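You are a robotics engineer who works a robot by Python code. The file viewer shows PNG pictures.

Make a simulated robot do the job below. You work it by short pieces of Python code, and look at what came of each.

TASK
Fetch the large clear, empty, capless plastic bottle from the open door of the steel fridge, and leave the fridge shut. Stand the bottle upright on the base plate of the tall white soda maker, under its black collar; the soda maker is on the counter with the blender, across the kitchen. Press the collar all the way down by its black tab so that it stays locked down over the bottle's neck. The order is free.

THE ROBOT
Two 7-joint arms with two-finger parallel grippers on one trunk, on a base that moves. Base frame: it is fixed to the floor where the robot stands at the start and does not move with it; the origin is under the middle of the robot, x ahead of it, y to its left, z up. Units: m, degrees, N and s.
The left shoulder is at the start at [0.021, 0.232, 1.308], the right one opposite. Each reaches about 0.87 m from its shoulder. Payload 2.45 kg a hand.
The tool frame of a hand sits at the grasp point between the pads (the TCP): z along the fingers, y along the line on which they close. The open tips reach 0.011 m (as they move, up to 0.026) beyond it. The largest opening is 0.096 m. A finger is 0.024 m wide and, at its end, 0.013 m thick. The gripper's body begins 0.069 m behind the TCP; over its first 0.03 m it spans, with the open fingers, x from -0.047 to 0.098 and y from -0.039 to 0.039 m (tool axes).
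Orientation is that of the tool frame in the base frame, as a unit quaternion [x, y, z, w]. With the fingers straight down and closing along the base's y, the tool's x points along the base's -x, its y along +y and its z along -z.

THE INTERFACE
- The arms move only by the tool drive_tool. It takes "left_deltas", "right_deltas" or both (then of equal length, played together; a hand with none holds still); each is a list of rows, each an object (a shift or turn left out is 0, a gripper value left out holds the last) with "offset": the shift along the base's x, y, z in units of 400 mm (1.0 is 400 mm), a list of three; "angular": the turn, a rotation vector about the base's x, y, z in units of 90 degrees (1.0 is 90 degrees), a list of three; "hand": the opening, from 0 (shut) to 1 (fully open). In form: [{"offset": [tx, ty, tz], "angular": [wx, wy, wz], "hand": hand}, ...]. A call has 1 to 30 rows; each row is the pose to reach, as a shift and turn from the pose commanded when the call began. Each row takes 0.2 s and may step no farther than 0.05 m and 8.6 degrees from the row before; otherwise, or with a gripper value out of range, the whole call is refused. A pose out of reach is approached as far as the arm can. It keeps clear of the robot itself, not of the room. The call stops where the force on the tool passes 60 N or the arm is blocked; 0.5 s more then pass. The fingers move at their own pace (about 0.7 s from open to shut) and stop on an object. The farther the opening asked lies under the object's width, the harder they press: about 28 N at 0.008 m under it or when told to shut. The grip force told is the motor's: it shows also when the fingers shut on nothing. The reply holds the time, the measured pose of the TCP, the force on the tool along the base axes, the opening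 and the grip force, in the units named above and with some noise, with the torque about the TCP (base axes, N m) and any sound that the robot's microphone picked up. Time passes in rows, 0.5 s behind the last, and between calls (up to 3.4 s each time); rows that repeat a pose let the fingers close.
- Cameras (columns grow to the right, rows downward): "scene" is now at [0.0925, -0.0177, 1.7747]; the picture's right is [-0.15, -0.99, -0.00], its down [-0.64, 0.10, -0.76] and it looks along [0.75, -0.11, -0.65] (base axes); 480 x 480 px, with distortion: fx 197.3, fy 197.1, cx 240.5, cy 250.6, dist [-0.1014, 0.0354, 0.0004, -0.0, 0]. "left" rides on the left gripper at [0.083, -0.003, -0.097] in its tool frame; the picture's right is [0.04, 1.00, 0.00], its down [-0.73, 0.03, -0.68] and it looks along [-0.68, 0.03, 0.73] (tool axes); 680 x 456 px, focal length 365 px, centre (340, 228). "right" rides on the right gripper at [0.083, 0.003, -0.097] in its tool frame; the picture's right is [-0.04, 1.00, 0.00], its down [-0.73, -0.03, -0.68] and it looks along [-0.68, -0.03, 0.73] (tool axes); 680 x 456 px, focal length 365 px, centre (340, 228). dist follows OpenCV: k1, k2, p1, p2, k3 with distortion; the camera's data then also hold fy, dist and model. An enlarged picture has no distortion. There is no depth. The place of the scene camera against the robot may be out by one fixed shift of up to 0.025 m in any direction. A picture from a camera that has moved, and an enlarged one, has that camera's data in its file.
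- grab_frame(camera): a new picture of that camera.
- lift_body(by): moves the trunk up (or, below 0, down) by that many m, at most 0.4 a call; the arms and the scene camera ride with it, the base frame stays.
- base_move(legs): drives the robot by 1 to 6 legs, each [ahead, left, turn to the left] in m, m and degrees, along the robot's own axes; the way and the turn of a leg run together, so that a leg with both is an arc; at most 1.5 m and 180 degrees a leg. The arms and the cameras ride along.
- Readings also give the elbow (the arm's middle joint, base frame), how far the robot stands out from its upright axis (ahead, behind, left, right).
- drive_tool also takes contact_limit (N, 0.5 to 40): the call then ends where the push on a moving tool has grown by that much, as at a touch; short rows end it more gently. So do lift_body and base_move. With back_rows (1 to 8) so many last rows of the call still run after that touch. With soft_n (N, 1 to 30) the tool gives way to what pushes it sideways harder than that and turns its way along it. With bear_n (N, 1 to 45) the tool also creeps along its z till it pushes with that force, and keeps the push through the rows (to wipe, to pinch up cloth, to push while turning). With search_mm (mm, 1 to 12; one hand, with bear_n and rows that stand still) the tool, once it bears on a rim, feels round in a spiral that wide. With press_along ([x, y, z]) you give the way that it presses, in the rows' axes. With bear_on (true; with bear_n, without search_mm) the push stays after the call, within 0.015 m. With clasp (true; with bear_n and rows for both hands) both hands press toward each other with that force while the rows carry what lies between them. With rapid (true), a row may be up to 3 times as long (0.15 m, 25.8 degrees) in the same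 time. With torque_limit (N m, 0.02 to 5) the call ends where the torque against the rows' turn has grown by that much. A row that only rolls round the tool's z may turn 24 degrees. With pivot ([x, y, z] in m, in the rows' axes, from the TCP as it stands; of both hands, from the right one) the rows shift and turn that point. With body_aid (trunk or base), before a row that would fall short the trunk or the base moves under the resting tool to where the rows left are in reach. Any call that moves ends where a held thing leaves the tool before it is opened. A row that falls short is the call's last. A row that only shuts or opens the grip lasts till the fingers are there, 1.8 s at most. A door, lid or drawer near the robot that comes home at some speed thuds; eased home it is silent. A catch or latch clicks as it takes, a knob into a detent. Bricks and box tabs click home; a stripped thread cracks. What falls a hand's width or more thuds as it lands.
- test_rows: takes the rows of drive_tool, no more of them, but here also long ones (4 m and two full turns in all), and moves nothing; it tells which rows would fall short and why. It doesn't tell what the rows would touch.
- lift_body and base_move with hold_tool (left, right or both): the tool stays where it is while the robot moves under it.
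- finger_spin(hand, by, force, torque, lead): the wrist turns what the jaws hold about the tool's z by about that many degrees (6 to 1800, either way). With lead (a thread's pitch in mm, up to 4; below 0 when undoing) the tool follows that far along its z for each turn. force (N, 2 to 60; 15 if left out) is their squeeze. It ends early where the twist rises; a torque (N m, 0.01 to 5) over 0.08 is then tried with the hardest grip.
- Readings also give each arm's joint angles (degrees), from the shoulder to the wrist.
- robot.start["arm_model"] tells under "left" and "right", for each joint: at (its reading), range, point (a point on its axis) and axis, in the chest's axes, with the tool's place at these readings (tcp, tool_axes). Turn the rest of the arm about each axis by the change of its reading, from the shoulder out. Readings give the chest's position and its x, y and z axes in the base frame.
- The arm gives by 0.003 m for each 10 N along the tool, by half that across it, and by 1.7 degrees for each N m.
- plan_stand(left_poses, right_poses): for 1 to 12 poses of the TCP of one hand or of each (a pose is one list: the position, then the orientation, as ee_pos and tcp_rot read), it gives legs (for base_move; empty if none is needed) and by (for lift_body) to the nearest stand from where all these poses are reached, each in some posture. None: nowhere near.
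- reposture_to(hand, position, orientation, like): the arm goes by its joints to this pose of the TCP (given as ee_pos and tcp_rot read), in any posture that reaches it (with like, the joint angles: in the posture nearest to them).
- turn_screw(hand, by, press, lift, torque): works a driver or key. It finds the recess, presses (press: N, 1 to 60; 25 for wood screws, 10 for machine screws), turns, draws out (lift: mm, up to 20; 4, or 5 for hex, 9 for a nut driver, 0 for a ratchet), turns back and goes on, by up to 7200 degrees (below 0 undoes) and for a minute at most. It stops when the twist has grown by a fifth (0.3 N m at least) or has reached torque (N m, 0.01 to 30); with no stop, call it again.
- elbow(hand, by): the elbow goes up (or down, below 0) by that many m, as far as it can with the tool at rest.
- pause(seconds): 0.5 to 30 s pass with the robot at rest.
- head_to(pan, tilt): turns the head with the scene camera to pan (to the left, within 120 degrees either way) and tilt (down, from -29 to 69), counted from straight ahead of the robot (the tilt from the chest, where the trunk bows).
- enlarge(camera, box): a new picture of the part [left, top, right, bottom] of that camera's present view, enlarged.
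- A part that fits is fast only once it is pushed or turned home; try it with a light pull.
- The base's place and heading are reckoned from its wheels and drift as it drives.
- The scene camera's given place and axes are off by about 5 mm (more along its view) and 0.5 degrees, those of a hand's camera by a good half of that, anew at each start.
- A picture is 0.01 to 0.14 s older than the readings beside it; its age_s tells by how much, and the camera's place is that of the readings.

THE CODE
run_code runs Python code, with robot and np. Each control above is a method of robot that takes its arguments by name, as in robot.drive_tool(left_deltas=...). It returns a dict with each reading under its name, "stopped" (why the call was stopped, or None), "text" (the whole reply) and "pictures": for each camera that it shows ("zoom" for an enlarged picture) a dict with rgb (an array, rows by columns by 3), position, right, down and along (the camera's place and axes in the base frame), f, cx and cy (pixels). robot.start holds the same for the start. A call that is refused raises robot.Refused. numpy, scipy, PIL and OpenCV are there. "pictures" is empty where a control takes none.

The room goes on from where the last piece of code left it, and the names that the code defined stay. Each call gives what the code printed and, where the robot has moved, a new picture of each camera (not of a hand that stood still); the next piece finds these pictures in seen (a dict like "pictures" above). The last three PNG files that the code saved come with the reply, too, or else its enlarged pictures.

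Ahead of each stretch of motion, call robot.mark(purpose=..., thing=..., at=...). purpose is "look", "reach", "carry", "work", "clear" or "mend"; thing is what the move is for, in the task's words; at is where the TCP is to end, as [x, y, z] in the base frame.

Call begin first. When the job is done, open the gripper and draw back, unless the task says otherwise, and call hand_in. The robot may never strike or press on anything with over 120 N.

Request:
begin()

```text
The code runs in /workdir/runs/start0.
clock: 0.0
left_ee_pos: [0.3134, 0.0219, 1.4568]
left_tcp_rot: [0.0, 1.0, 0.002, -0.001]
left_wrist_force: [-1.3, 0.4, -0.1]
left_torque: [0.01, 0.01, 0.01]
left_gripper_width: 0.0961
left_grasp_force: 0.2
left_joint angles: [125.7, 16.6, -69.3, 91.8, 128.9, -115.1, 90.7]
left_elbow: [0.2864, 0.3041, 1.5137]
right_ee_pos: [0.247, -0.1951, 1.4226]
right_tcp_rot: [0.0, 1.0, 0.001, 0.0]
right_wrist_force: [0.5, 0.0, -1.0]
right_torque: [-0.04, -0.02, 0.01]
right_gripper_width: 0.0959
right_grasp_force: 0.0
right_joint angles: [-5.5, 136.5, 54.4, 117.9, -28.9, 95.8, -122.0]
right_elbow: [0.0645, -0.4525, 1.5693]
trunk travel left (down, up): [-0.475, 0.092]
robot x, y, heading: [0.0024, -0.004, 0.2]
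stands out: [0.38, 0.286, 0.373, 0.53]
chest position: [0.0036, -0.0009, 1.306]
chest axes: [[1.0, 0.0, -0.0064], [0.0, 1.0, 0.0012], [0.0064, -0.0012, 1.0]]
head pan, tilt: [-8.4, 40.2]
at 0 s; pictures: scene, right, left
```

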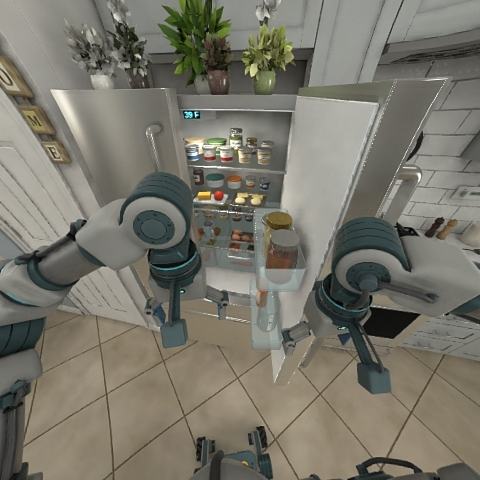

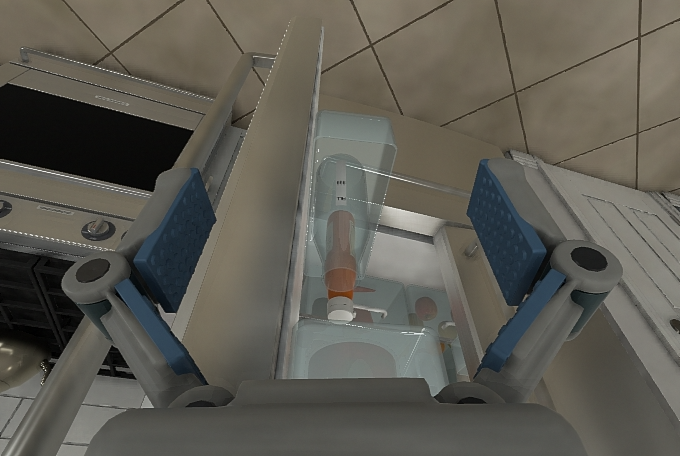

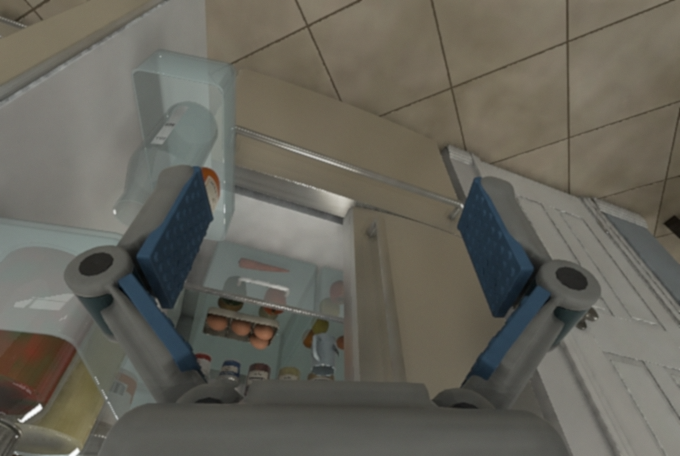

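```python
import json
print(robot.start.keys())
for k,v in robot.start.items():
    if k not in('pictures','text'): print(k, v)
for c,p in robot.start['pictures'].items():
    print(c,{k:v for k,v in p.items() if k!='rgb'})
from PIL import Image
r=robot.enlarge(camera='scene',box=[200,190,360,350]); Image.fromarray(r['pictures']['zoom']['rgb']).save('z1.png'); print({k:v for k,v in r['pictures']['zoom'].items() if k!='rgb'}, r['pictures']['zoom']['rgb'].shape)
r=robot.enlarge(camera='scene',box=[230,260,320,350]); Image.fromarray(r['pictures']['zoom']['rgb']).save('z2.png')
```

```text
dict_keys(['stopped', 'text', 'clock', 'left_ee_pos', 'left_tcp_rot', 'left_wrist_force', 'left_torque', 'left_gripper_width', 'left_grasp_force', 'left_joint angles', 'left_elbow', 'right_ee_pos', 'right_tcp_rot', 'right_wrist_force', 'right_torque', 'right_gripper_width', 'right_grasp_force', 'right_joint angles', 'right_elbow', 'trunk travel left (down, up)', 'robot x, y, heading', 'stands out', 'chest position', 'chest axes', 'head pan, tilt', 'pictures', 'arm_model'])
stopped None
clock 0.0
left_ee_pos [0.3134, 0.0219, 1.4568]
left_tcp_rot [0.0, 1.0, 0.002, -0.001]
left_wrist_force [-1.3, 0.4, -0.1]
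left_torque [0.01, 0.01, 0.01]
left_gripper_width 0.0961
left_grasp_force 0.2
left_joint angles [125.7, 16.6, -69.3, 91.8, 128.9, -115.1, 90.7]
left_elbow [0.2864, 0.3041, 1.5137]
right_ee_pos [0.247, -0.1951, 1.4226]
right_tcp_rot [0.0, 1.0, 0.001, 0.0]
right_wrist_force [0.5, 0.0, -1.0]
right_torque [-0.04, -0.02, 0.01]
right_gripper_width 0.0959
right_grasp_force 0.0
right_joint angles [-5.5, 136.5, 54.4, 117.9, -28.9, 95.8, -122.0]
right_elbow [0.0645, -0.4525, 1.5693]
trunk travel left (down, up) [-0.475, 0.092]
robot x, y, heading [0.0024, -0.004, 0.2]
stands out [0.38, 0.286, 0.373, 0.53]
chest position [0.0036, -0.0009, 1.306]
chest axes [[1.0, 0.0, -0.0064], [0.0, 1.0, 0.0012], [0.0064, -0.0012, 1.0]]
head pan, tilt [-8.4, 40.2]
arm_model {'left': {'at': [125.71, 16.56, -69.35, 91.75, 128.92, -115.12, 90.7], 'range': [[-66.0, 170.0], [-23.0, 147.0], [-147.0, 147.0], [2.0, 144.0], [-164.0, 164.0], [-115.0, 115.0], [-172.0, 172.0]], 'point': [[0.0167, 0.163, 0.0011], [0.0167, 0.234, 0.001], [0.0967, 0.2634, 0.0587], [0.2837, 0.3047, 0.207], [0.3059, 0.2209, 0.2676], [0.3028, 0.026, 0.3593], [0.3033, 0.0259, 0.3043]], 'axis': [[0.0, -1.0, 0.0012], [-0.5856, 0.001, 0.8106], [-0.777, -0.2857, -0.561], [0.6295, -0.3389, -0.6992], [0.0141, 0.9047, -0.4258], [-0.9999, 0.012, -0.0076], [-0.0076, 0.0015, 1.0]], 'slides': [False, False, False, False, False, False, False], 'tcp': [0.3044, 0.0257, 0.1527], 'tool_axes': [[-1.0, -0.0001, -0.0076], [-0.0001, 1.0, -0.0015], [0.0076, -0.0015, -1.0]]}, 'right': {'at': [-5.49, 136.54, 54.4, 117.94, -28.89, 95.83, -121.99], 'range': [[-66.0, 170.0], [-23.0, 147.0], [-147.0, 147.0], [2.0, 144.0], [-164.0, 164.0], [-115.0, 115.0], [-172.0, 172.0]], 'point': [[0.0167, -0.1598, 0.0014], [0.0167, -0.2308, 0.0015], [0.0237, -0.3015, 0.076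], [0.0591, -0.4486, 0.2651], [0.1233, -0.3731, 0.3023], [0.2367, -0.1913, 0.3248], [0.2372, -0.1914, 0.2698]], 'axis': [[0.0, -1.0, 0.0012], [-0.9957, 0.0001, 0.0931], [0.0676, -0.687, 0.7235], [-0.7723, 0.4231, 0.4739], [0.5264, 0.8438, 0.1044], [-0.848, 0.53, -0.0076], [0.008, -0.0015, -1.0]], 'slides': [False, False, False, False, False, False, False], 'tcp': [0.2384, -0.1917, 0.1182], 'tool_axes': [[-1.0, 0.0002, -0.008], [0.0002, 1.0, -0.0015], [0.008, -0.0015, -1.0]]}}
scene {'position': array([ 0.0925, -0.0177,  1.7747]), 'right': array([-1.460e-01, -9.893e-01, -8.000e-04]), 'down': array([-0.6399,  0.0951, -0.7625]), 'along': array([ 0.7544, -0.1108, -0.647 ]), 'f': 197.3, 'cx': 240.5, 'cy': 250.6, 'fy': 197.1, 'dist': array([-0.1014,  0.0354,  0.0004, -0.    ,  0.    ]), 'model': 'radial', 'age_s': 0.014}
right {'position': array([ 0.1641, -0.1922,  1.5197]), 'right': array([0.0412, 0.9992, 0.0012]), 'down': array([ 0.7335, -0.0312,  0.6791]), 'along': array([ 0.6785, -0.0271, -0.7341]), 'f': 364.6, 'cx': 340.0, 'cy': 228.0, 'age_s': 0.043}
left {'position': array([0.2302, 0.0195, 1.5547]), 'right': array([-0.0397,  0.9992,  0.0016]), 'down': array([0.7345, 0.0281, 0.6781]), 'along': array([ 0.6775,  0.0281, -0.735 ]), 'f': 364.6, 'cx': 340.0, 'cy': 228.0, 'age_s': 0.025}
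{'position': array([ 0.0925, -0.0177,  1.7747]), 'right': array([-1.460e-01, -9.893e-01, -8.000e-04]), 'down': array([-0.6399,  0.0951, -0.7625]), 'along': array([ 0.7544, -0.1108, -0.647 ]), 'f': 562.4, 'cx': 119.4, 'cy': 180.5, 'age_s': 0.014} (480, 480, 3)
at 0 s; pictures: z1.png, z2.png
```

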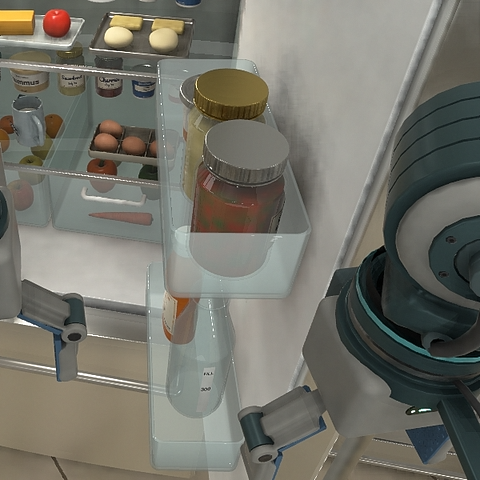

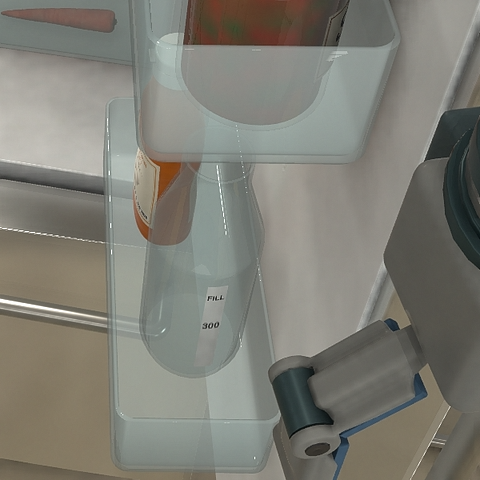

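```python
import cv2
from scipy.spatial.transform import Rotation as R
def ray(p,u,v):
    if p.get('dist') is not None:
        K=np.array([[p['f'],0,p['cx']],[0,p.get('fy',p['f']),p['cy']],[0,0,1]])
        xy=cv2.undistortPointsIter(np.array([[[u,v]]],float),K,np.array(p['dist'],float),None,None,(cv2.TERM_CRITERIA_COUNT|cv2.TERM_CRITERIA_EPS,100,1e-9))[0,0]
    else: xy=[(u-p['cx'])/p['f'],(v-p['cy'])/p['f']]
    d=np.array(p['along'])+xy[0]*np.array(p['right'])+xy[1]*np.array(p['down'])
    return np.array(p['position'],float),d/np.linalg.norm(d)
def proj(p,X):
    d=np.array(X,float)-p['position']; z=d@p['along']; x=d@p['right']/z; y=d@p['down']/z
    if p.get('dist') is not None:
        k1,k2,p1,p2,k3=p['dist']; r2=x*x+y*y; s=1+k1*r2+k2*r2*r2+k3*r2**3
        x,y=x*s+2*p1*x*y+p2*(r2+2*x*x), y*s+p1*(r2+2*y*y)+2*p2*x*y
        return np.array([p['cx']+p['f']*x,p['cy']+p.get('fy',p['f'])*y])
    return np.array([p['cx']+p['f']*x,p['cy']+p['f']*y])
def tri(*obs):
    A=np.zeros((3,3));b=np.zeros(3);rs=[]
    for p,u,v in obs:
        o,d=ray(p,u,v);M=np.eye(3)-np.outer(d,d);A+=M;b+=M@o;rs.append((o,M))
    X=np.linalg.solve(A,b)
    return X.round(4),[round(float(np.linalg.norm(M@(X-o))),4) for o,M in rs]
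def onz(p,u,v,z):
    o,d=ray(p,u,v); return (o+d*(z-o[2])/d[2]).round(4)
def onplane(p,u,v,n,P):
    o,d=ray(p,u,v); n=np.array(n,float); return (o+d*((np.array(P)-o)@n)/(d@n)).round(4)
def zoom(cam,box,name):
    r=robot.enlarge(camera=cam,box=box); p=r['pictures']['zoom']; Image.fromarray(p['rgb']).save(name+'.png'); return p
S0=robot.start['pictures']
zs=zoom('scene',[230,260,320,350],'zs')
zr=zoom('right',[250,90,490,330],'zr')
zl=zoom('left',[60,30,300,270],'zl')
print(zr['rgb'].shape)
```

```text
(456, 680, 3)
at 0 s; pictures: zs.png, zr.png, zl.png
```

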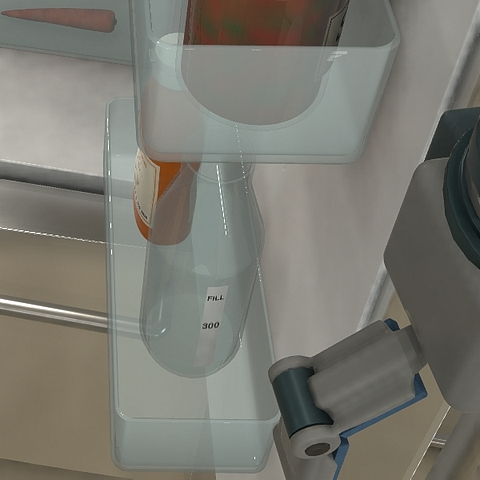

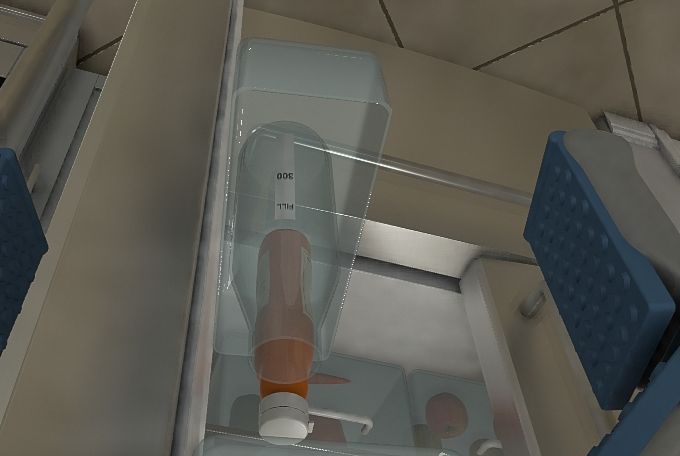

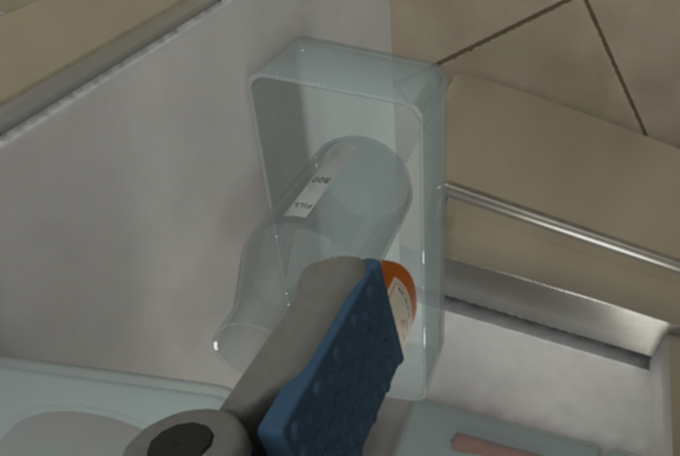

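```python
print('300',tri((zs,211,325),(zr,285,176),(zl,321,180)))
print('FILL',tri((zs,216,298),(zr,285,207),(zl,303,206)))
print('300 rl',tri((zr,285,176),(zl,321,180)))
print('bin top near, door side',tri((zs,277,421),(zr,236,90),(zl,251,77)))
print('bin top near, free side',tri((zs,117,417),(zr,390,104),(zl,420,108)))
print('bin bot near, door side',tri((zs,262,471),(zr,243,40),(zl,302,38)))
print('bin bot near, free side',tri((zs,116,467),(zr,378,54),(zl,443,66)))
print('bottle mouth',tri((zr,284,360),(zl,243,348)))
zs2=zoom('scene',[255,268,295,308],'zs2')
zr2=zoom('right',[300,230,400,330],'zr2')
zl2=zoom('left',[90,150,190,250],'zl2')
```

```text
300 (array([ 0.4664, -0.1964,  1.0927]), [0.0141, 0.0072, 0.0074])
FILL (array([ 0.4662, -0.1962,  1.1301]), [0.0141, 0.0076, 0.0072])
300 rl (array([ 0.4736, -0.2032,  1.0899]), [0.001, 0.001])
bin top near, door side (array([ 0.3991, -0.2274,  1.0805]), [0.0165, 0.0082, 0.0087])
bin top near, free side (array([ 0.4193, -0.1196,  1.0739]), [0.016, 0.0066, 0.0095])
bin bot near, door side (array([ 0.4033, -0.2282,  0.9896]), [0.0155, 0.0079, 0.0076])
bin bot near, free side (array([ 0.4188, -0.1208,  0.9939]), [0.0155, 0.0067, 0.0089])
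bottle mouth (array([ 0.5036, -0.2053,  1.243 ]), [0.0003, 0.0003])
at 0 s; pictures: zs2.png, zr2.png, zl2.png
```

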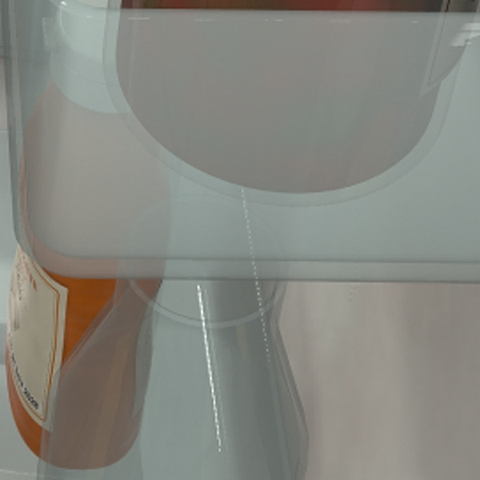

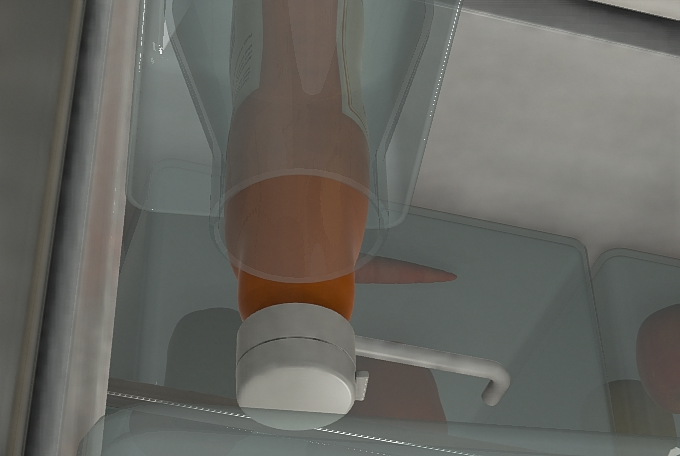

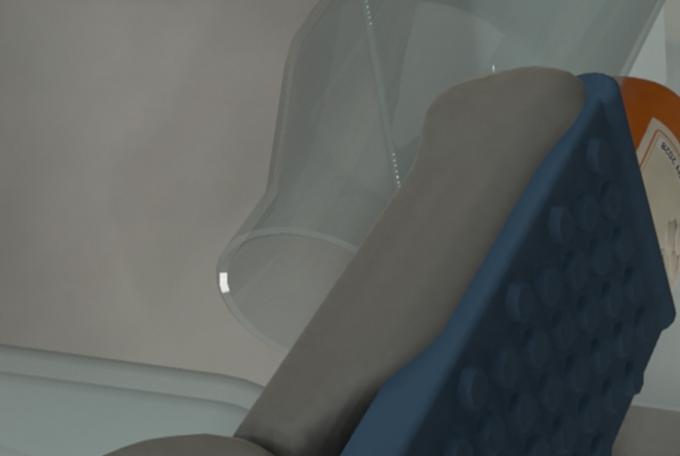

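```python
pts=[((zs,211,325),(zr,285,176),(zl,321,180)),((zs,216,298),(zr,285,207),(zl,303,206)),((zs,277,421),(zr,236,90),(zl,251,77)),((zs,117,417),(zr,390,104),(zl,420,108)),((zs,262,471),(zr,243,40),(zl,302,38)),((zs,116,467),(zr,378,54),(zl,443,66)),((zs2,206,260),(zr2,297,226),(zl2,300,293))]
for a,b,c in pts:
    X,e=tri(b,c); o,d=ray(*a); w=(X-o)-d*((X-o)@d); print(X,e,w.round(4))
Xm,_=tri((zr2,297,226),(zl2,300,293))
print('mouth dia',np.linalg.norm(onz(zr2,212,222,Xm[2])-onz(zr2,383,230,Xm[2])))
zs3=zoom('scene',[130,270,330,470],'zs3')
zr3=zoom('right',[130,0,470,228],'zr3')
zl3=zoom('left',[0,150,240,456],'zl3')
```

```text
[ 0.4736 -0.2032  1.0899] [0.001, 0.001] [ 0.0111 -0.0156  0.0097]
[ 0.4745 -0.2033  1.1265] [0.0008, 0.0008] [ 0.0114 -0.0154  0.0104]
[ 0.4066 -0.2352  1.0779] [0.001, 0.001] [ 0.0142 -0.0175  0.011 ]
[ 0.4226 -0.1259  1.0783] [0.0014, 0.0014] [ 0.0125 -0.0191  0.0081]
[ 0.4092 -0.2338  0.9904] [0.0, 0.0] [ 0.0152 -0.0148  0.0095]
[ 0.4214 -0.1264  1.0008] [0.0008, 0.0008] [ 0.0133 -0.0177  0.0075]
[ 0.5077 -0.2055  1.2399] [0.0004, 0.0004] [ 0.0056 -0.0161  0.0093]
mouth dia 0.04521172414319101
at 0 s; pictures: zs3.png, zr3.png, zl3.png
```

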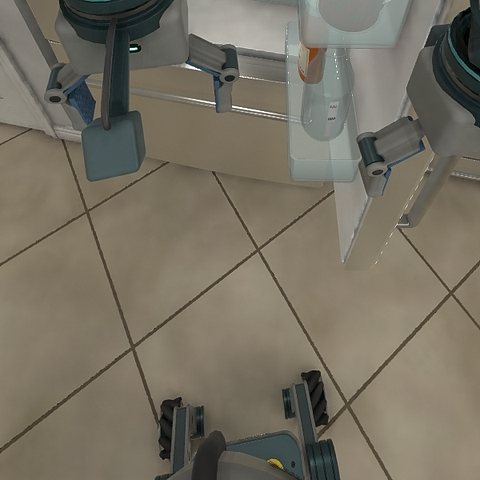

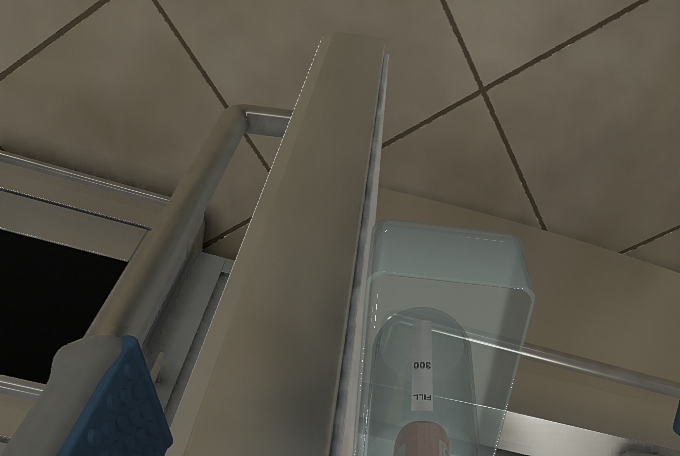

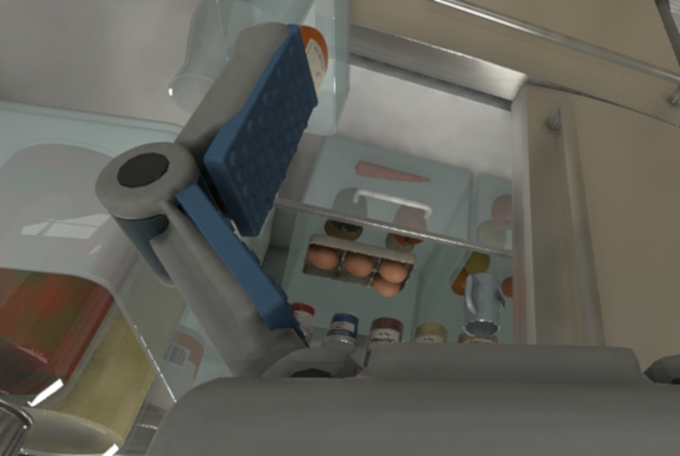

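```python
SH=np.array([0.0125,-0.0165,0.0095])
def fix(p,head=0.0):
    q=dict(p); q['position']=np.array(p['position'])+R.from_euler('z',head,degrees=True).apply(SH); return q
zsf=fix(zs); s0=fix(S0['scene']); zs3f=fix(zs3)
nE=np.array([0.989,-0.145,0]); P0=np.array([0.408,-0.2345,1.0])
for nm,uv in dict(upbot_door=(356,161),upbot_free=(140,160),uptop_door=(400,42),uptop_free=(135,46),lowtop_door=(277,421),lowtop_free=(117,417),lowbot_d=(262,471),lowbot_f=(116,467)).items():
    print(nm,onplane(zsf,*uv,nE,P0))
print('far top free', onz(zsf,107,101,1.078), onz(zr,328,358,1.078), onz(zl,428,398,1.078))
print('far top door', onz(zr,216,353,1.078))
print('door bottom inner corner',tri((zs3f,343,264),(zr3,386,40)))
print('door bottom outer corner',tri((zs3f,373,267),(zr3,324,35)))
print('handle bottom',tri((zs3f,412,222),(zr3,238,113)))
print('orange cap',tri((fix(zs2),105,55),(zr2,295,400)))
print('floor cross',tri((zs3f,259,250),(zr3,483,91)))
for uv in [(378,101),(297,96),(448,78),(273,383),(176,89),(53,89)]:
    print(uv,onz(s0,*uv,1.75),onz(s0,*uv,1.70))
zs4=zoom('scene',[270,50,470,250],'zs4')
zs5=zoom('scene',[20,40,320,340],'zs5')
```

```text
upbot_door [ 0.4078 -0.2359  1.3625]
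upbot_free [ 0.4241 -0.1248  1.3635]
uptop_door [ 0.4073 -0.2395  1.4502]
uptop_free [ 0.4251 -0.1181  1.4478]
lowtop_door [ 0.4078 -0.2361  1.0696]
lowtop_free [ 0.4242 -0.1238  1.076 ]
lowbot_d [ 0.4077 -0.2363  0.9872]
lowbot_f [ 0.4239 -0.1261  0.9946]
far top free [ 0.7114 -0.1703  1.078 ] [ 0.7041 -0.1691  1.078 ] [ 0.7061 -0.1691  1.078 ]
far top door [ 0.6917 -0.2797  1.078 ]
door bottom inner corner (array([ 0.3487, -0.2314,  0.7318]), [0.0031, 0.0031])
door bottom outer corner (array([ 0.3391, -0.291 ,  0.7286]), [0.0003, 0.0003])
handle bottom (array([ 0.3672, -0.3563,  0.8603]), [0.0009, 0.0009])
orange cap (array([ 0.6289, -0.2081,  1.2104]), [0.0035, 0.0035])
floor cross (array([ 0.6052, -0.087 ,  0.0116]), [0.0011, 0.0011])
(378, 101) [ 1.7954 -1.3818  1.75  ] [ 4.2667 -3.3519  1.7   ]
(297, 96) [ 3.7377 -1.4687  1.75  ] [ 9.0486 -3.566   1.7   ]
(448, 78) [-0.5603  0.6963  1.75  ] [-1.5329  1.7643  1.7   ]
(273, 383) [ 0.1131 -0.0404  1.75  ] [ 0.125  -0.0495  1.7   ]
(176, 89) [-2.1578 -0.2845  1.75  ] [-5.4661 -0.6506  1.7   ]
(53, 89) [-1.8799 -1.1362  1.75  ] [-4.7818 -2.7473  1.7   ]
at 0 s; pictures: zs4.png, zs5.png
```

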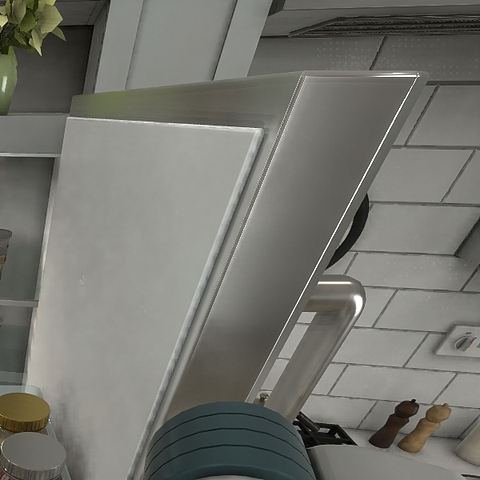

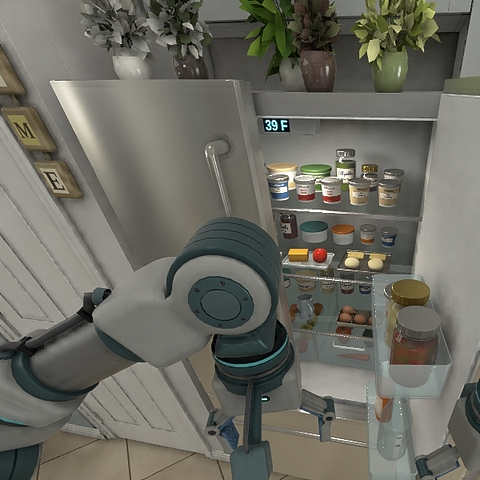

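```python
robot.mark(purpose='look',thing='soda maker',at=[0.247,-0.195,1.42])
r=robot.head_to(pan=-115,tilt=20)
print(r['text']); print(r['pictures'].keys())
```

```text
clock: 2.2
left_ee_pos: [0.3131, 0.0217, 1.4565]
left_tcp_rot: [0.0, 1.0, 0.002, -0.001]
left_wrist_force: [-0.2, 0.5, -0.3]
left_torque: [-0.02, 0.03, -0.02]
left_gripper_width: 0.0961
left_grasp_force: 0.1
left_joint angles: [125.7, 16.5, -69.4, 91.8, 129.0, -115.1, 90.7]
left_elbow: [0.2864, 0.3041, 1.5137]
right_ee_pos: [0.2469, -0.1951, 1.4227]
right_tcp_rot: [0.0, 1.0, 0.001, 0.0]
right_wrist_force: [0.3, 0.2, 0.7]
right_torque: [0.0, 0.05, 0.02]
right_gripper_width: 0.0959
right_grasp_force: 0.1
right_joint angles: [-5.5, 136.5, 54.4, 117.9, -28.8, 95.8, -122.0]
right_elbow: [0.0645, -0.4525, 1.5693]
trunk travel left (down, up): [-0.475, 0.092]
robot x, y, heading: [0.0024, -0.004, 0.2]
stands out: [0.38, 0.286, 0.373, 0.53]
chest position: [0.0035, -0.0009, 1.306]
chest axes: [[1.0, 0.0, -0.0064], [0.0, 1.0, 0.0013], [0.0064, -0.0013, 1.0]]
head pan, tilt: [-115.0, 19.9]
dict_keys([])
at 2 s; pictures: scene
```

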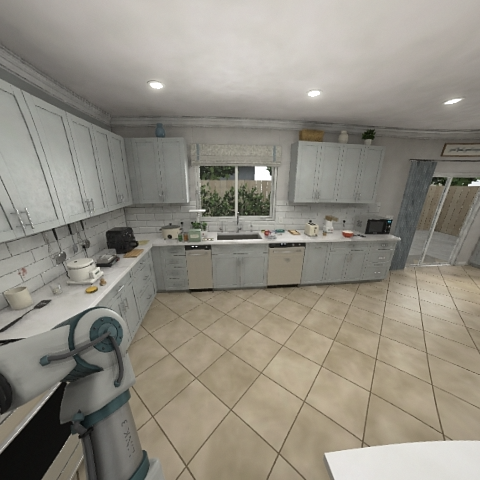

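```python
S1=seen['scene']; print({k:v for k,v in S1.items() if k!='rgb'})
za=zoom('scene',[290,185,370,265],'za')
zb=zoom('scene',[150,180,250,280],'zb')
zc=zoom('scene',[50,200,160,310],'zc')
```

```text
{'position': array([-0.0637, -0.111 ,  1.8154]), 'right': array([-0.9066,  0.4219,  0.0027]), 'down': array([ 0.1416,  0.3103, -0.94  ]), 'along': array([-0.3975, -0.8518, -0.3411]), 'f': 197.3, 'cx': 240.5, 'cy': 250.6, 'fy': 197.1, 'dist': array([-0.1014,  0.0354,  0.0004, -0.    ,  0.    ]), 'model': 'radial', 'age_s': 0.015}
at 2 s; pictures: za.png, zb.png, zc.png
```

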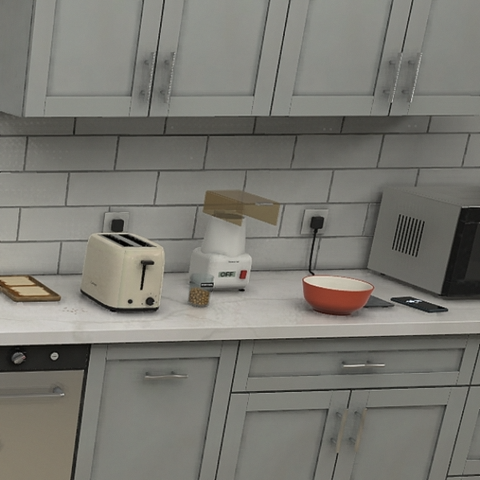

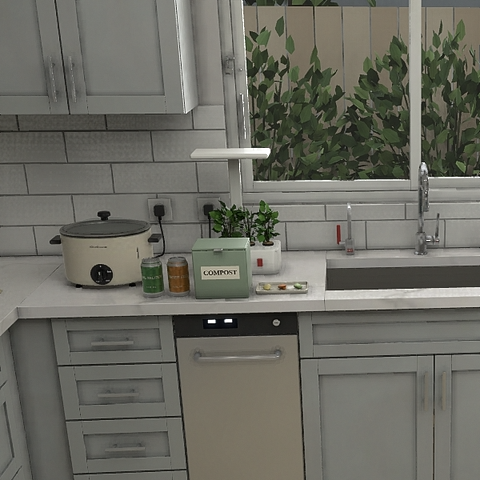

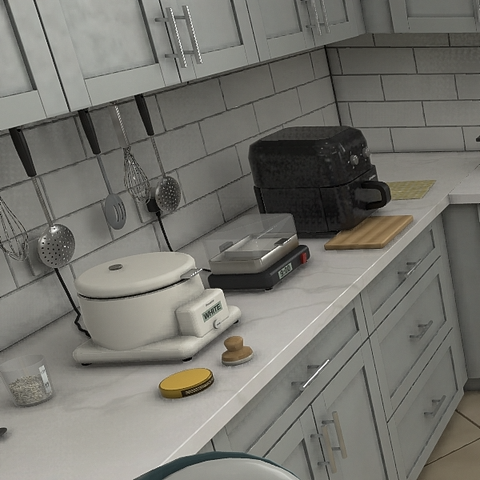

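```python
robot.mark(purpose='look',thing='soda maker',at=[0.247,-0.195,1.42])
r=robot.head_to(pan=120,tilt=20)
print(r['head pan, tilt'])
```

```text
[120.0, 20.0]
at 6 s; pictures: scene
```

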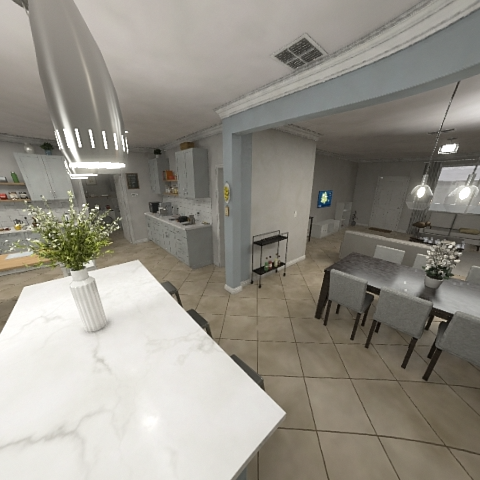

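```python
S2=seen['scene']; print({k:v for k,v in S2.items() if k!='rgb'})
za2=zoom('scene',[135,170,215,250],'za')
zb2=zoom('scene',[0,170,110,280],'zb')
zc2=zoom('scene',[0,120,260,380],'zc')
```

```text
{'position': array([-0.0731,  0.1017,  1.8156]), 'right': array([ 0.8658,  0.5004, -0.0015]), 'down': array([ 0.1686, -0.2946, -0.9406]), 'along': array([-0.4711,  0.8142, -0.3394]), 'f': 197.3, 'cx': 240.5, 'cy': 250.6, 'fy': 197.1, 'dist': array([-0.1014,  0.0354,  0.0004, -0.    ,  0.    ]), 'model': 'radial', 'age_s': 0.037}
at 6 s; pictures: za.png, zb.png, zc.png
```

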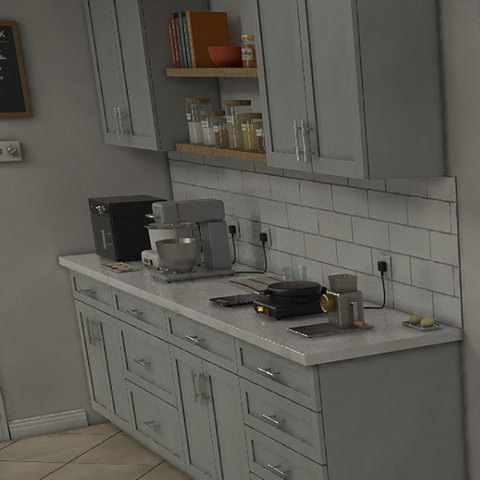

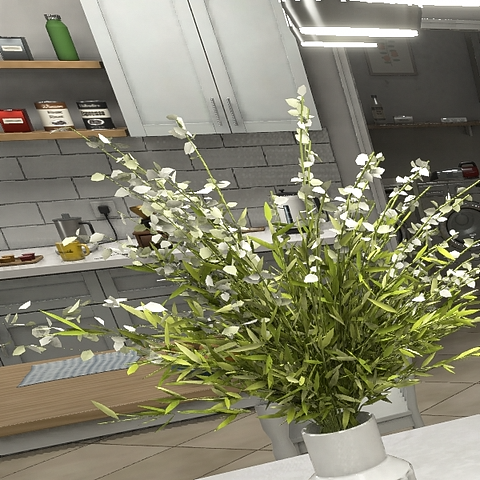

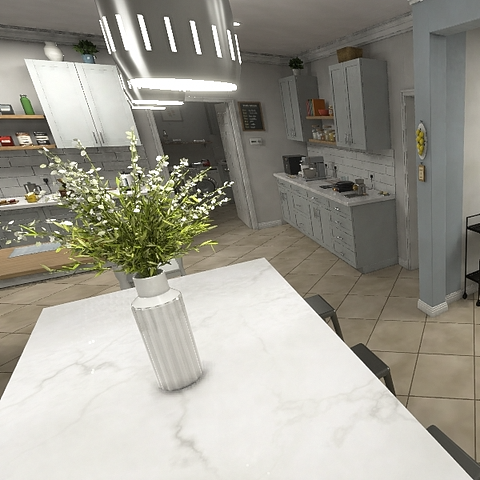

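```python
L0=S0['left'];R0=S0['right']
print('left door handle bottom',tri((L0,372,230),(R0,470,251)))
print('left door bottom inner corner',tri((L0,355,207),(R0,442,227)))
print('zoomed', tri((zl3,527,83),(zr,480,259)), tri((zl3,553,122),(zr,530,305)))
print('freezer top edge', [onz(L0,u,v,0.72) for u,v in [(236,187),(340,217)]])
# bottle outline
def circle_fit(p,uvs,z):
    P=np.array([onz(p,u,v,z)[:2] for u,v in uvs]); A=np.c_[2*P,np.ones(len(P))]; s=np.linalg.lstsq(A,(P**2).sum(1),rcond=None)[0]
    return s[:2].round(4), np.sqrt(s[2]+s[0]**2+s[1]**2).round(4)
for z in (0.995,1.0,1.005):
    print(z,circle_fit(zr,[(243,150),(256,129),(286,121),(315,131),(329,152)],z),circle_fit(zl,[(318,154),(338,139),(362,137),(392,150),(409,175),(410,200)],z),circle_fit(zsf,[(142,335),(160,366),(192,377),(225,368),(243,340)],z))
def sil(p,u,v,C):
    o,d=ray(p,u,v); t=((np.array(C[:2])-o[:2])@d[:2])/(d[:2]@d[:2]); X=o+t*d; return round(np.linalg.norm(X[:2]-C[:2]),4), round(X[2],4)
C=np.array([0.509,-0.2055])
for uv in [(232,285),(339,275),(255,340),(314,340),(236,210),(335,210)]: print(uv,sil(zr,*uv,C))
for uv in [(248,240),(235,305),(280,200),(385,255)]: print('L',uv,sil(zl,*uv,C))
S1f=fix(S1);S2f=fix(S2)
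for z in (0.9,0.93):
  print(z,[onz(S2f,*uv,z) for uv in [(286,413),(139,260),(23,287),(232,479)]],[onz(S1f,*uv,z) for uv in [(325,452),(479,440),(332,479)]])
print('floor', [onz(S1f,*uv,0) for uv in [(157,292),(388,281),(128,345),(105,420)]])
print('floor2', [onz(S2f,*uv,0) for uv in [(190,268),(147,241),(233,293),(262,394)]])
```

```text
left door handle bottom (array([0.9022, 0.1344, 0.8301]), [0.0, 0.0])
left door bottom inner corner (array([0.9455, 0.0953, 0.6826]), [0.0012, 0.0012])
zoomed (array([0.9121, 0.0882, 0.7165]), [0.0004, 0.0004]) (array([0.9025, 0.1329, 0.8325]), [0.0034, 0.0034])
freezer top edge [array([ 0.8536, -0.2479,  0.72  ]), array([0.9543, 0.0496, 0.72  ])]
0.995 (array([ 0.5216, -0.2043]), np.float64(0.0396)) (array([ 0.5234, -0.2114]), np.float64(0.0402)) (array([ 0.5249, -0.2101]), np.float64(0.0428))
1.0 (array([ 0.5182, -0.2041]), np.float64(0.0393)) (array([ 0.5208, -0.2094]), np.float64(0.0398)) (array([ 0.5224, -0.209 ]), np.float64(0.0426))
1.005 (array([ 0.5148, -0.204 ]), np.float64(0.0388)) (array([ 0.5181, -0.2073]), np.float64(0.0394)) (array([ 0.5197, -0.2079]), np.float64(0.0422))
(232, 285) (np.float64(0.0364), np.float64(1.1741))
(339, 275) (np.float64(0.0395), np.float64(1.165))
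(255, 340) (np.float64(0.0189), np.float64(1.2224))
(314, 340) (np.float64(0.0197), np.float64(1.2226))
(236, 210) (np.float64(0.0377), np.float64(1.0902))
(335, 210) (np.float64(0.0408), np.float64(1.0914))
L (248, 240) (np.float64(0.0357), np.float64(1.1579))
L (235, 305) (np.float64(0.0198), np.float64(1.2127))
L (280, 200) (np.float64(0.0354), np.float64(1.1038))
L (385, 255) (np.float64(0.044), np.float64(1.0972))
0.9 [array([-0.1492,  0.6253,  0.9   ]), array([-2.2739,  1.3737,  0.9   ]), array([-2.6484,  0.3693,  0.9   ]), array([-0.2448,  0.3444,  0.9   ])] [array([-0.4955, -0.3401,  0.9   ]), array([-1.0631, -0.1418,  0.9   ]), array([-0.464 , -0.2852,  0.9   ])]
0.93 [array([-0.1463,  0.6078,  0.93  ]), array([-2.2021,  1.3319,  0.93  ]), array([-2.5644,  0.3601,  0.93  ]), array([-0.2388,  0.336 ,  0.93  ])] [array([-0.4811, -0.3332,  0.93  ]), array([-1.0302, -0.1413,  0.93  ]), array([-0.4506, -0.2801,  0.93  ])]
floor [array([ 0.0327, -3.3739,  0.    ]), array([-4.0931, -1.87  ,  0.    ]), array([ 0.4343, -2.2498, -0.    ]), array([ 0.5572, -1.4467,  0.    ])]
floor2 [array([-2.9943,  2.931 ,  0.    ]), array([-5.6854,  3.7538,  0.    ]), array([-1.6338,  2.5454,  0.    ]), array([-0.4806,  1.2009,  0.    ])]
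at 6 s; pictures: none, as the robot has not moved
```

```python
from scipy.interpolate import PchipInterpolator, CubicSpline
from scipy.spatial.transform import RotationSpline, Slerp
last=r
def upd(r):
    global last
    last=r; return r
def pose(h): return np.array(last[h+'_ee_pos'],float),R.from_quat(last[h+'_tcp_rot'])
def ori(head,pitch=0,roll=0):
    # tool z toward heading, pitched down by pitch; camera side up at roll 0
    B=R.from_matrix(np.array([[0,0,1],[0,-1,0],[1,0,0]],float))
    return R.from_euler('z',head,degrees=True)*R.from_euler('y',pitch,degrees=True)*B*R.from_euler('z',roll,degrees=True)
def curve(h,wps,step=0.04,ang=7.5,n=None,ease=True,start=None):
    p0,r0=start or pose(h); P=[p0]+[np.array(w[0],float) for w in wps]; Q=[r0]
    for w in wps: Q.append(w[1] if len(w)>1 and w[1] is not None else Q[-1])
    s=[0]
    for i in range(1,len(P)): s.append(s[-1]+max(np.linalg.norm(P[i]-P[i-1])/step,np.degrees((Q[i]*Q[i-1].inv()).magnitude())/ang,1e-3))
    s=np.array(s); fp=PchipInterpolator(s,np.array(P)); rv=np.array([(q*r0.inv()).as_rotvec() for q in Q]); fr=PchipInterpolator(s,rv)
    t=np.linspace(0,s[-1],600); pp=fp(t); qq=R.from_rotvec(fr(t))
    d=np.maximum(np.linalg.norm(np.diff(pp,axis=0),axis=1)/step,np.degrees((qq[1:]*qq[:-1].inv()).magnitude())/ang); c=np.r_[0,np.cumsum(d+1e-9)]
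    N=n or int(np.ceil(c[-1]+(1.7 if ease else 0)))
    w=np.ones(N)
    if ease and N>=4: w[0]=0.5; w[-1]=0.4; w[-2]=0.8; w[1]=0.9
    ts=np.interp(np.cumsum(w)/w.sum()*c[-1],c,t)
    return [(fp(x)-p0,fr(x),x/s[-1]) for x in ts]
def rows(h,wps,hand=None,**k):
    out=[]; cv=curve(h,wps,**k)
    for i,(dp,rv,f) in enumerate(cv):
        row={'offset':(dp/0.4).tolist(),'angular':(rv/(np.pi/2)).tolist()}
        if hand is not None: row['hand']=float(hand(f) if callable(hand) else hand)
        out.append(row)
    return out
def show(r,hs=('left','right')):
    print('stopped:',r['stopped'],'| clock',r['clock'],'| base',r['robot x, y, heading'],'| out',r['stands out'],'| trunk',r['trunk travel left (down, up)'])
    for h in hs: print(h,r[h+'_ee_pos'],r[h+'_tcp_rot'],'F',r[h+'_wrist_force'],'T',r[h+'_torque'],'w',r[h+'_gripper_width'],r[h+'_grasp_force'],'q',r[h+'_joint angles'],'elbow',r[h+'_elbow'])
    known=('clock','left_','right_','trunk travel','robot x','stands out','chest','head pan')
    for l in r['text'].split('\n'):
        if not l.startswith(known): print('>>',l)
HD=-90
gp=np.array([0.512,-0.2055,1.13]); dz=np.array([np.cos(np.radians(HD)),np.sin(np.radians(HD)),0])
wp=[((0.43,0.0,1.26),ori(-110,35,0)),(gp-0.13*dz,ori(HD))]
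wp=[(gp-0.14*dz,ori(HD))]
rw=rows('left',wp); print(len(rw))
t=robot.test_rows(left_deltas=rw); print(t['text'])
t=robot.test_rows(left_deltas=rows('left',wp+[(gp,None),(gp+[0,0,0.09],None),(gp+[0,0.15,0.09],None)],step=0.06,ang=10)); print(t['text'])
```

```text
18
every row is in reach
every row is in reach
at 6 s; pictures: scene
```

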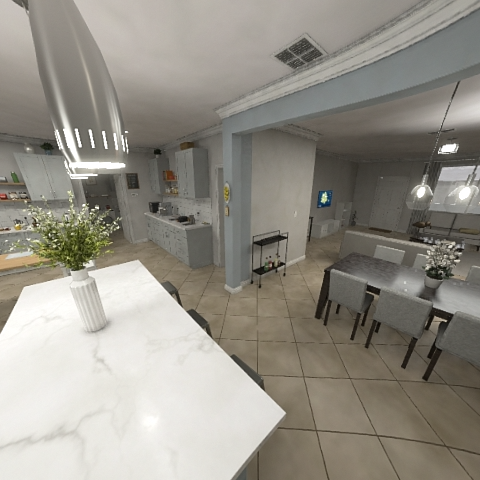

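```python
robot.mark(purpose='reach',thing='clear plastic bottle',at=gp.tolist())
upd(robot.head_to(pan=-12,tilt=42))
r=upd(robot.drive_tool(left_deltas=rows('left',[(gp-0.14*dz,ori(HD))],hand=1.0))); show(r)
```

```text
stopped: None | clock 13.2 | base [0.0024, -0.004, 0.2] | out [0.58, 0.286, 0.447, 0.53] | trunk [-0.475, 0.092]
left [0.5105, -0.0636, 1.1303] [0.502, -0.5, 0.502, 0.497] F [-0.2, 0.8, -0.2] T [0.02, 0.01, -0.02] w 0.0961 0.1 q [52.4, 27.5, -62.2, 86.3, 140.9, -41.0, 97.0] elbow [0.2805, 0.3671, 1.1236]
right [0.2469, -0.1947, 1.4228] [0.0, 1.0, 0.001, 0.0] F [0.8, 0.1, 0.2] T [-0.01, 0.0, 0.01] w 0.0959 0.1 q [-5.4, 136.4, 54.4, 117.9, -28.8, 95.9, -122.0] elbow [0.0651, -0.4503, 1.5703]
>> left joints allow a turn about the tool's z of: [280.0, -90.0]
at 13 s; pictures: scene, left
```

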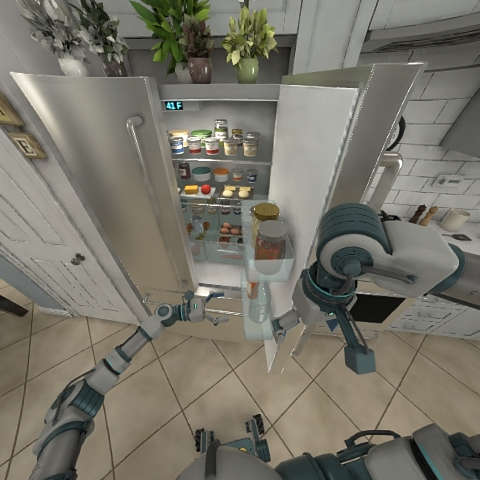

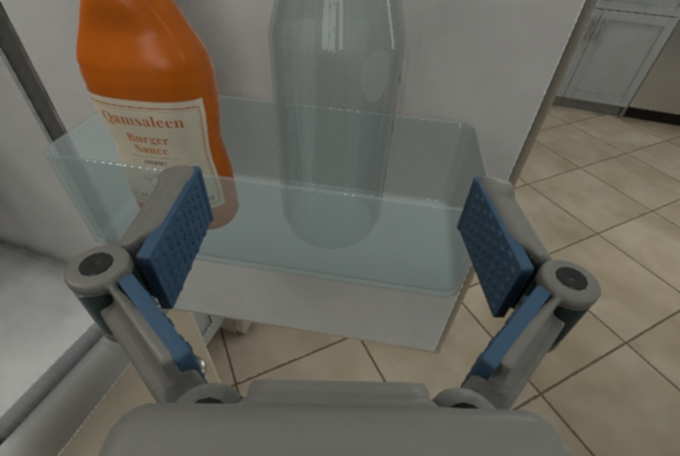

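```python
L1=seen['left']; S3=fix(seen['scene'])
im=cv2.resize(L1['rgb'],None,fx=2,fy=2,interpolation=cv2.INTER_CUBIC)
C=np.array([0.512,-0.2055])
for z in (1.0,1.08,1.13,1.16):
    pts=np.array([proj(L1,[C[0]+0.039*np.cos(a),C[1]+0.039*np.sin(a),z]) for a in np.linspace(0,2*np.pi,40)])*2
    for q in pts: cv2.circle(im,tuple(int(x) for x in q),1,(255,0,0),-1)
Image.fromarray(im[:600,300:1060]).save('ov.png')
for a,b in [((269,35),(405,35)),((275,120),(395,120)),((283,205),(383,205))]:
    o,d1=ray(L1,*a);o,d2=ray(L1,*b); h1=np.arctan2(d1[1],d1[0]);h2=np.arctan2(d2[1],d2[0]); hm=(h1+h2)/2
    D=(C[1]-o[1])/np.sin(hm); print(o[0]+D*np.cos(hm), D*np.sin(abs(h1-h2)/2))
```

```text
0.511802334660277 0.04028309556006563
0.5115409709976617 0.04154552426596059
0.5111715500909918 0.0417040519947991
at 13 s; pictures: ov.png
```

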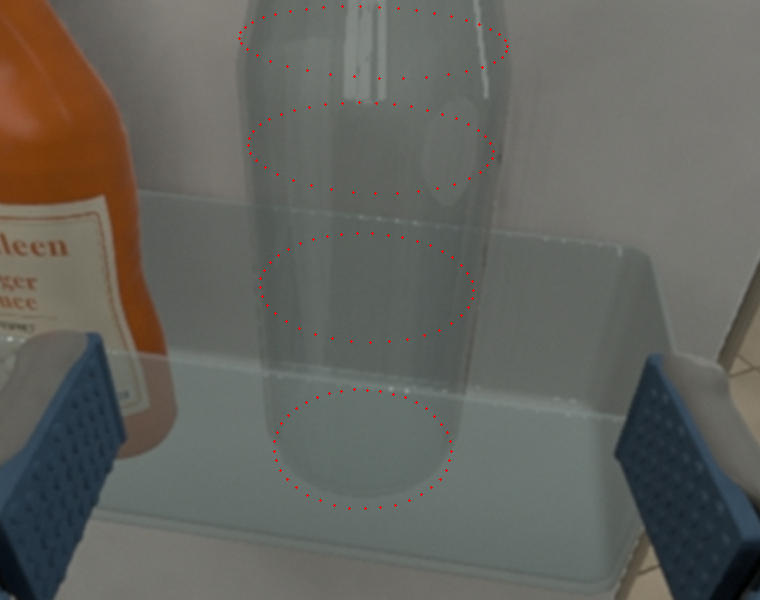

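```python
gp=np.array([0.5115,-0.205,1.13])
robot.mark(purpose='reach',thing='clear plastic bottle',at=gp.tolist())
rw=rows('left',[(gp,ori(HD))],hand=1.0,step=0.03)
e=dict(rw[-1]); e['hand']=0.77; rw+= [e,e]
r=upd(robot.drive_tool(left_deltas=rw)); show(r,['left'])
```

```text
stopped: None | clock 16.0 | base [0.0024, -0.004, 0.2] | out [0.573, 0.286, 0.328, 0.531] | trunk [-0.475, 0.092]
left [0.5115, -0.2066, 1.1327] [0.501, -0.5, 0.497, 0.502] F [-0.2, 0.5, 3.2] T [0.03, 0.21, 0.03] w 0.0802 16.3 q [56.5, 8.0, -67.0, 72.9, 136.1, -34.2, 98.5] elbow [0.3116, 0.2537, 1.1267]
>> left joints allow a turn about the tool's z of: [280.0, -90.0]
at 16 s; pictures: scene, left
```

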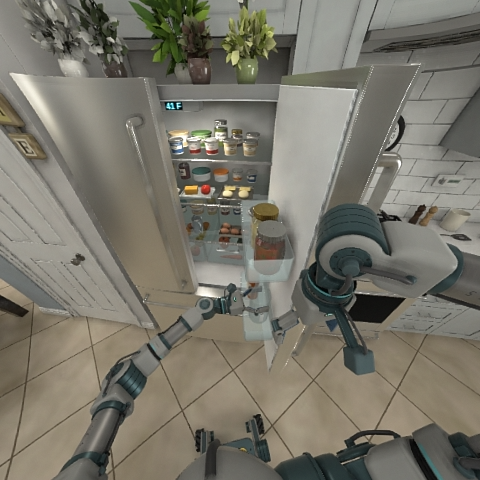

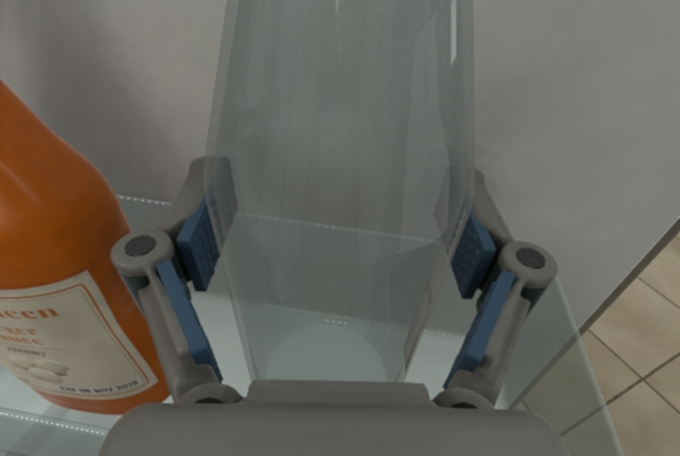

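```python
H=np.array([0.78,-0.34])
def u2(a): return np.array([np.cos(np.radians(a)),np.sin(np.radians(a))])
def doorpt(op,rr=0.27,off=0.018,z=1.27,head=None,tip=0.026):
    a=70.5+op; c=H+rr*u2(a)+off*u2(a+90)
    hd=head if head is not None else 2+op*0.56
    return np.r_[c-tip*u2(hd),z],hd
for roll in (0,90,180,-90):
    p,hd=doorpt(100.8,off=0.018+0.05)
    pr,rr_=pose('right'); tgt=ori(hd,0,roll)
    mid=Slerp([0,1],R.concatenate([rr_,tgt]))
    wp=[((0.22,-0.40,1.38),mid(0.45)),((0.36,-0.48,1.30),mid(0.85)),(p,tgt)]
    rw=rows('right',wp,step=0.045,ang=8)
    print(roll,np.degrees((tgt*rr_.inv()).magnitude()).round(),len(rw),robot.test_rows(right_deltas=rw[:30])['text'])
    wp+=[(doorpt(o)[0],ori(doorpt(o)[1],0,roll)) for o in (100,75,50,25,0)]
    rw=rows('right',wp,step=0.07,ang=12)
    print('   ',len(rw),robot.test_rows(right_deltas=rw[:30])['text'])
```

```text
0 140.0 21 every row is in reach
    22 every row is in reach
90 158.0 23 right hand would fall short: row 9, 10, 11, 12, 13, 14, 15, 16, 17, 18, 19, 20, 21, 22, 23 (row 9: joint 6, 7 at its end (1 is at the shoulder); short by 0.01 m and 4.0 degrees; another posture of the arm reaches the last pose; with body_aid the robot looks for a place from which the rows are in reach)
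    23 right hand would fall short: row 6, 7, 8, 9, 10, 11, 12, 13, 14, 15, 16, 17, 18, 19, 20, 21, 22, 23 (row 6: joint 6, 7 at its end (1 is at the shoulder); short by 0.009 m and 4.0 degrees; another posture of the arm reaches the last pose; with body_aid the robot looks for a place from which the rows are in reach)
180 104.0 17 right hand would fall short: row 10, 11, 12, 13, 14, 15, 16, 17 (row 10: joint 6, 7 at its end (1 is at the shoulder); short by 0.034 m and 7.0 degrees; another posture of the arm reaches the last pose; with body_aid the robot looks for a place from which the rows are in reach)
    19 right hand would fall short: row 7, 8, 9, 10, 11, 12, 13, 14, 15, 16, 17, 18, 19 (row 7: joint 6, 7 at its end (1 is at the shoulder); short by 0.058 m and 12.0 degrees; another posture of the arm reaches the last pose; with body_aid the robot looks for a place from which the rows are in reach)
-90 94.0 16 every row is in reach
    19 every row is in reach
at 16 s; pictures: scene
```

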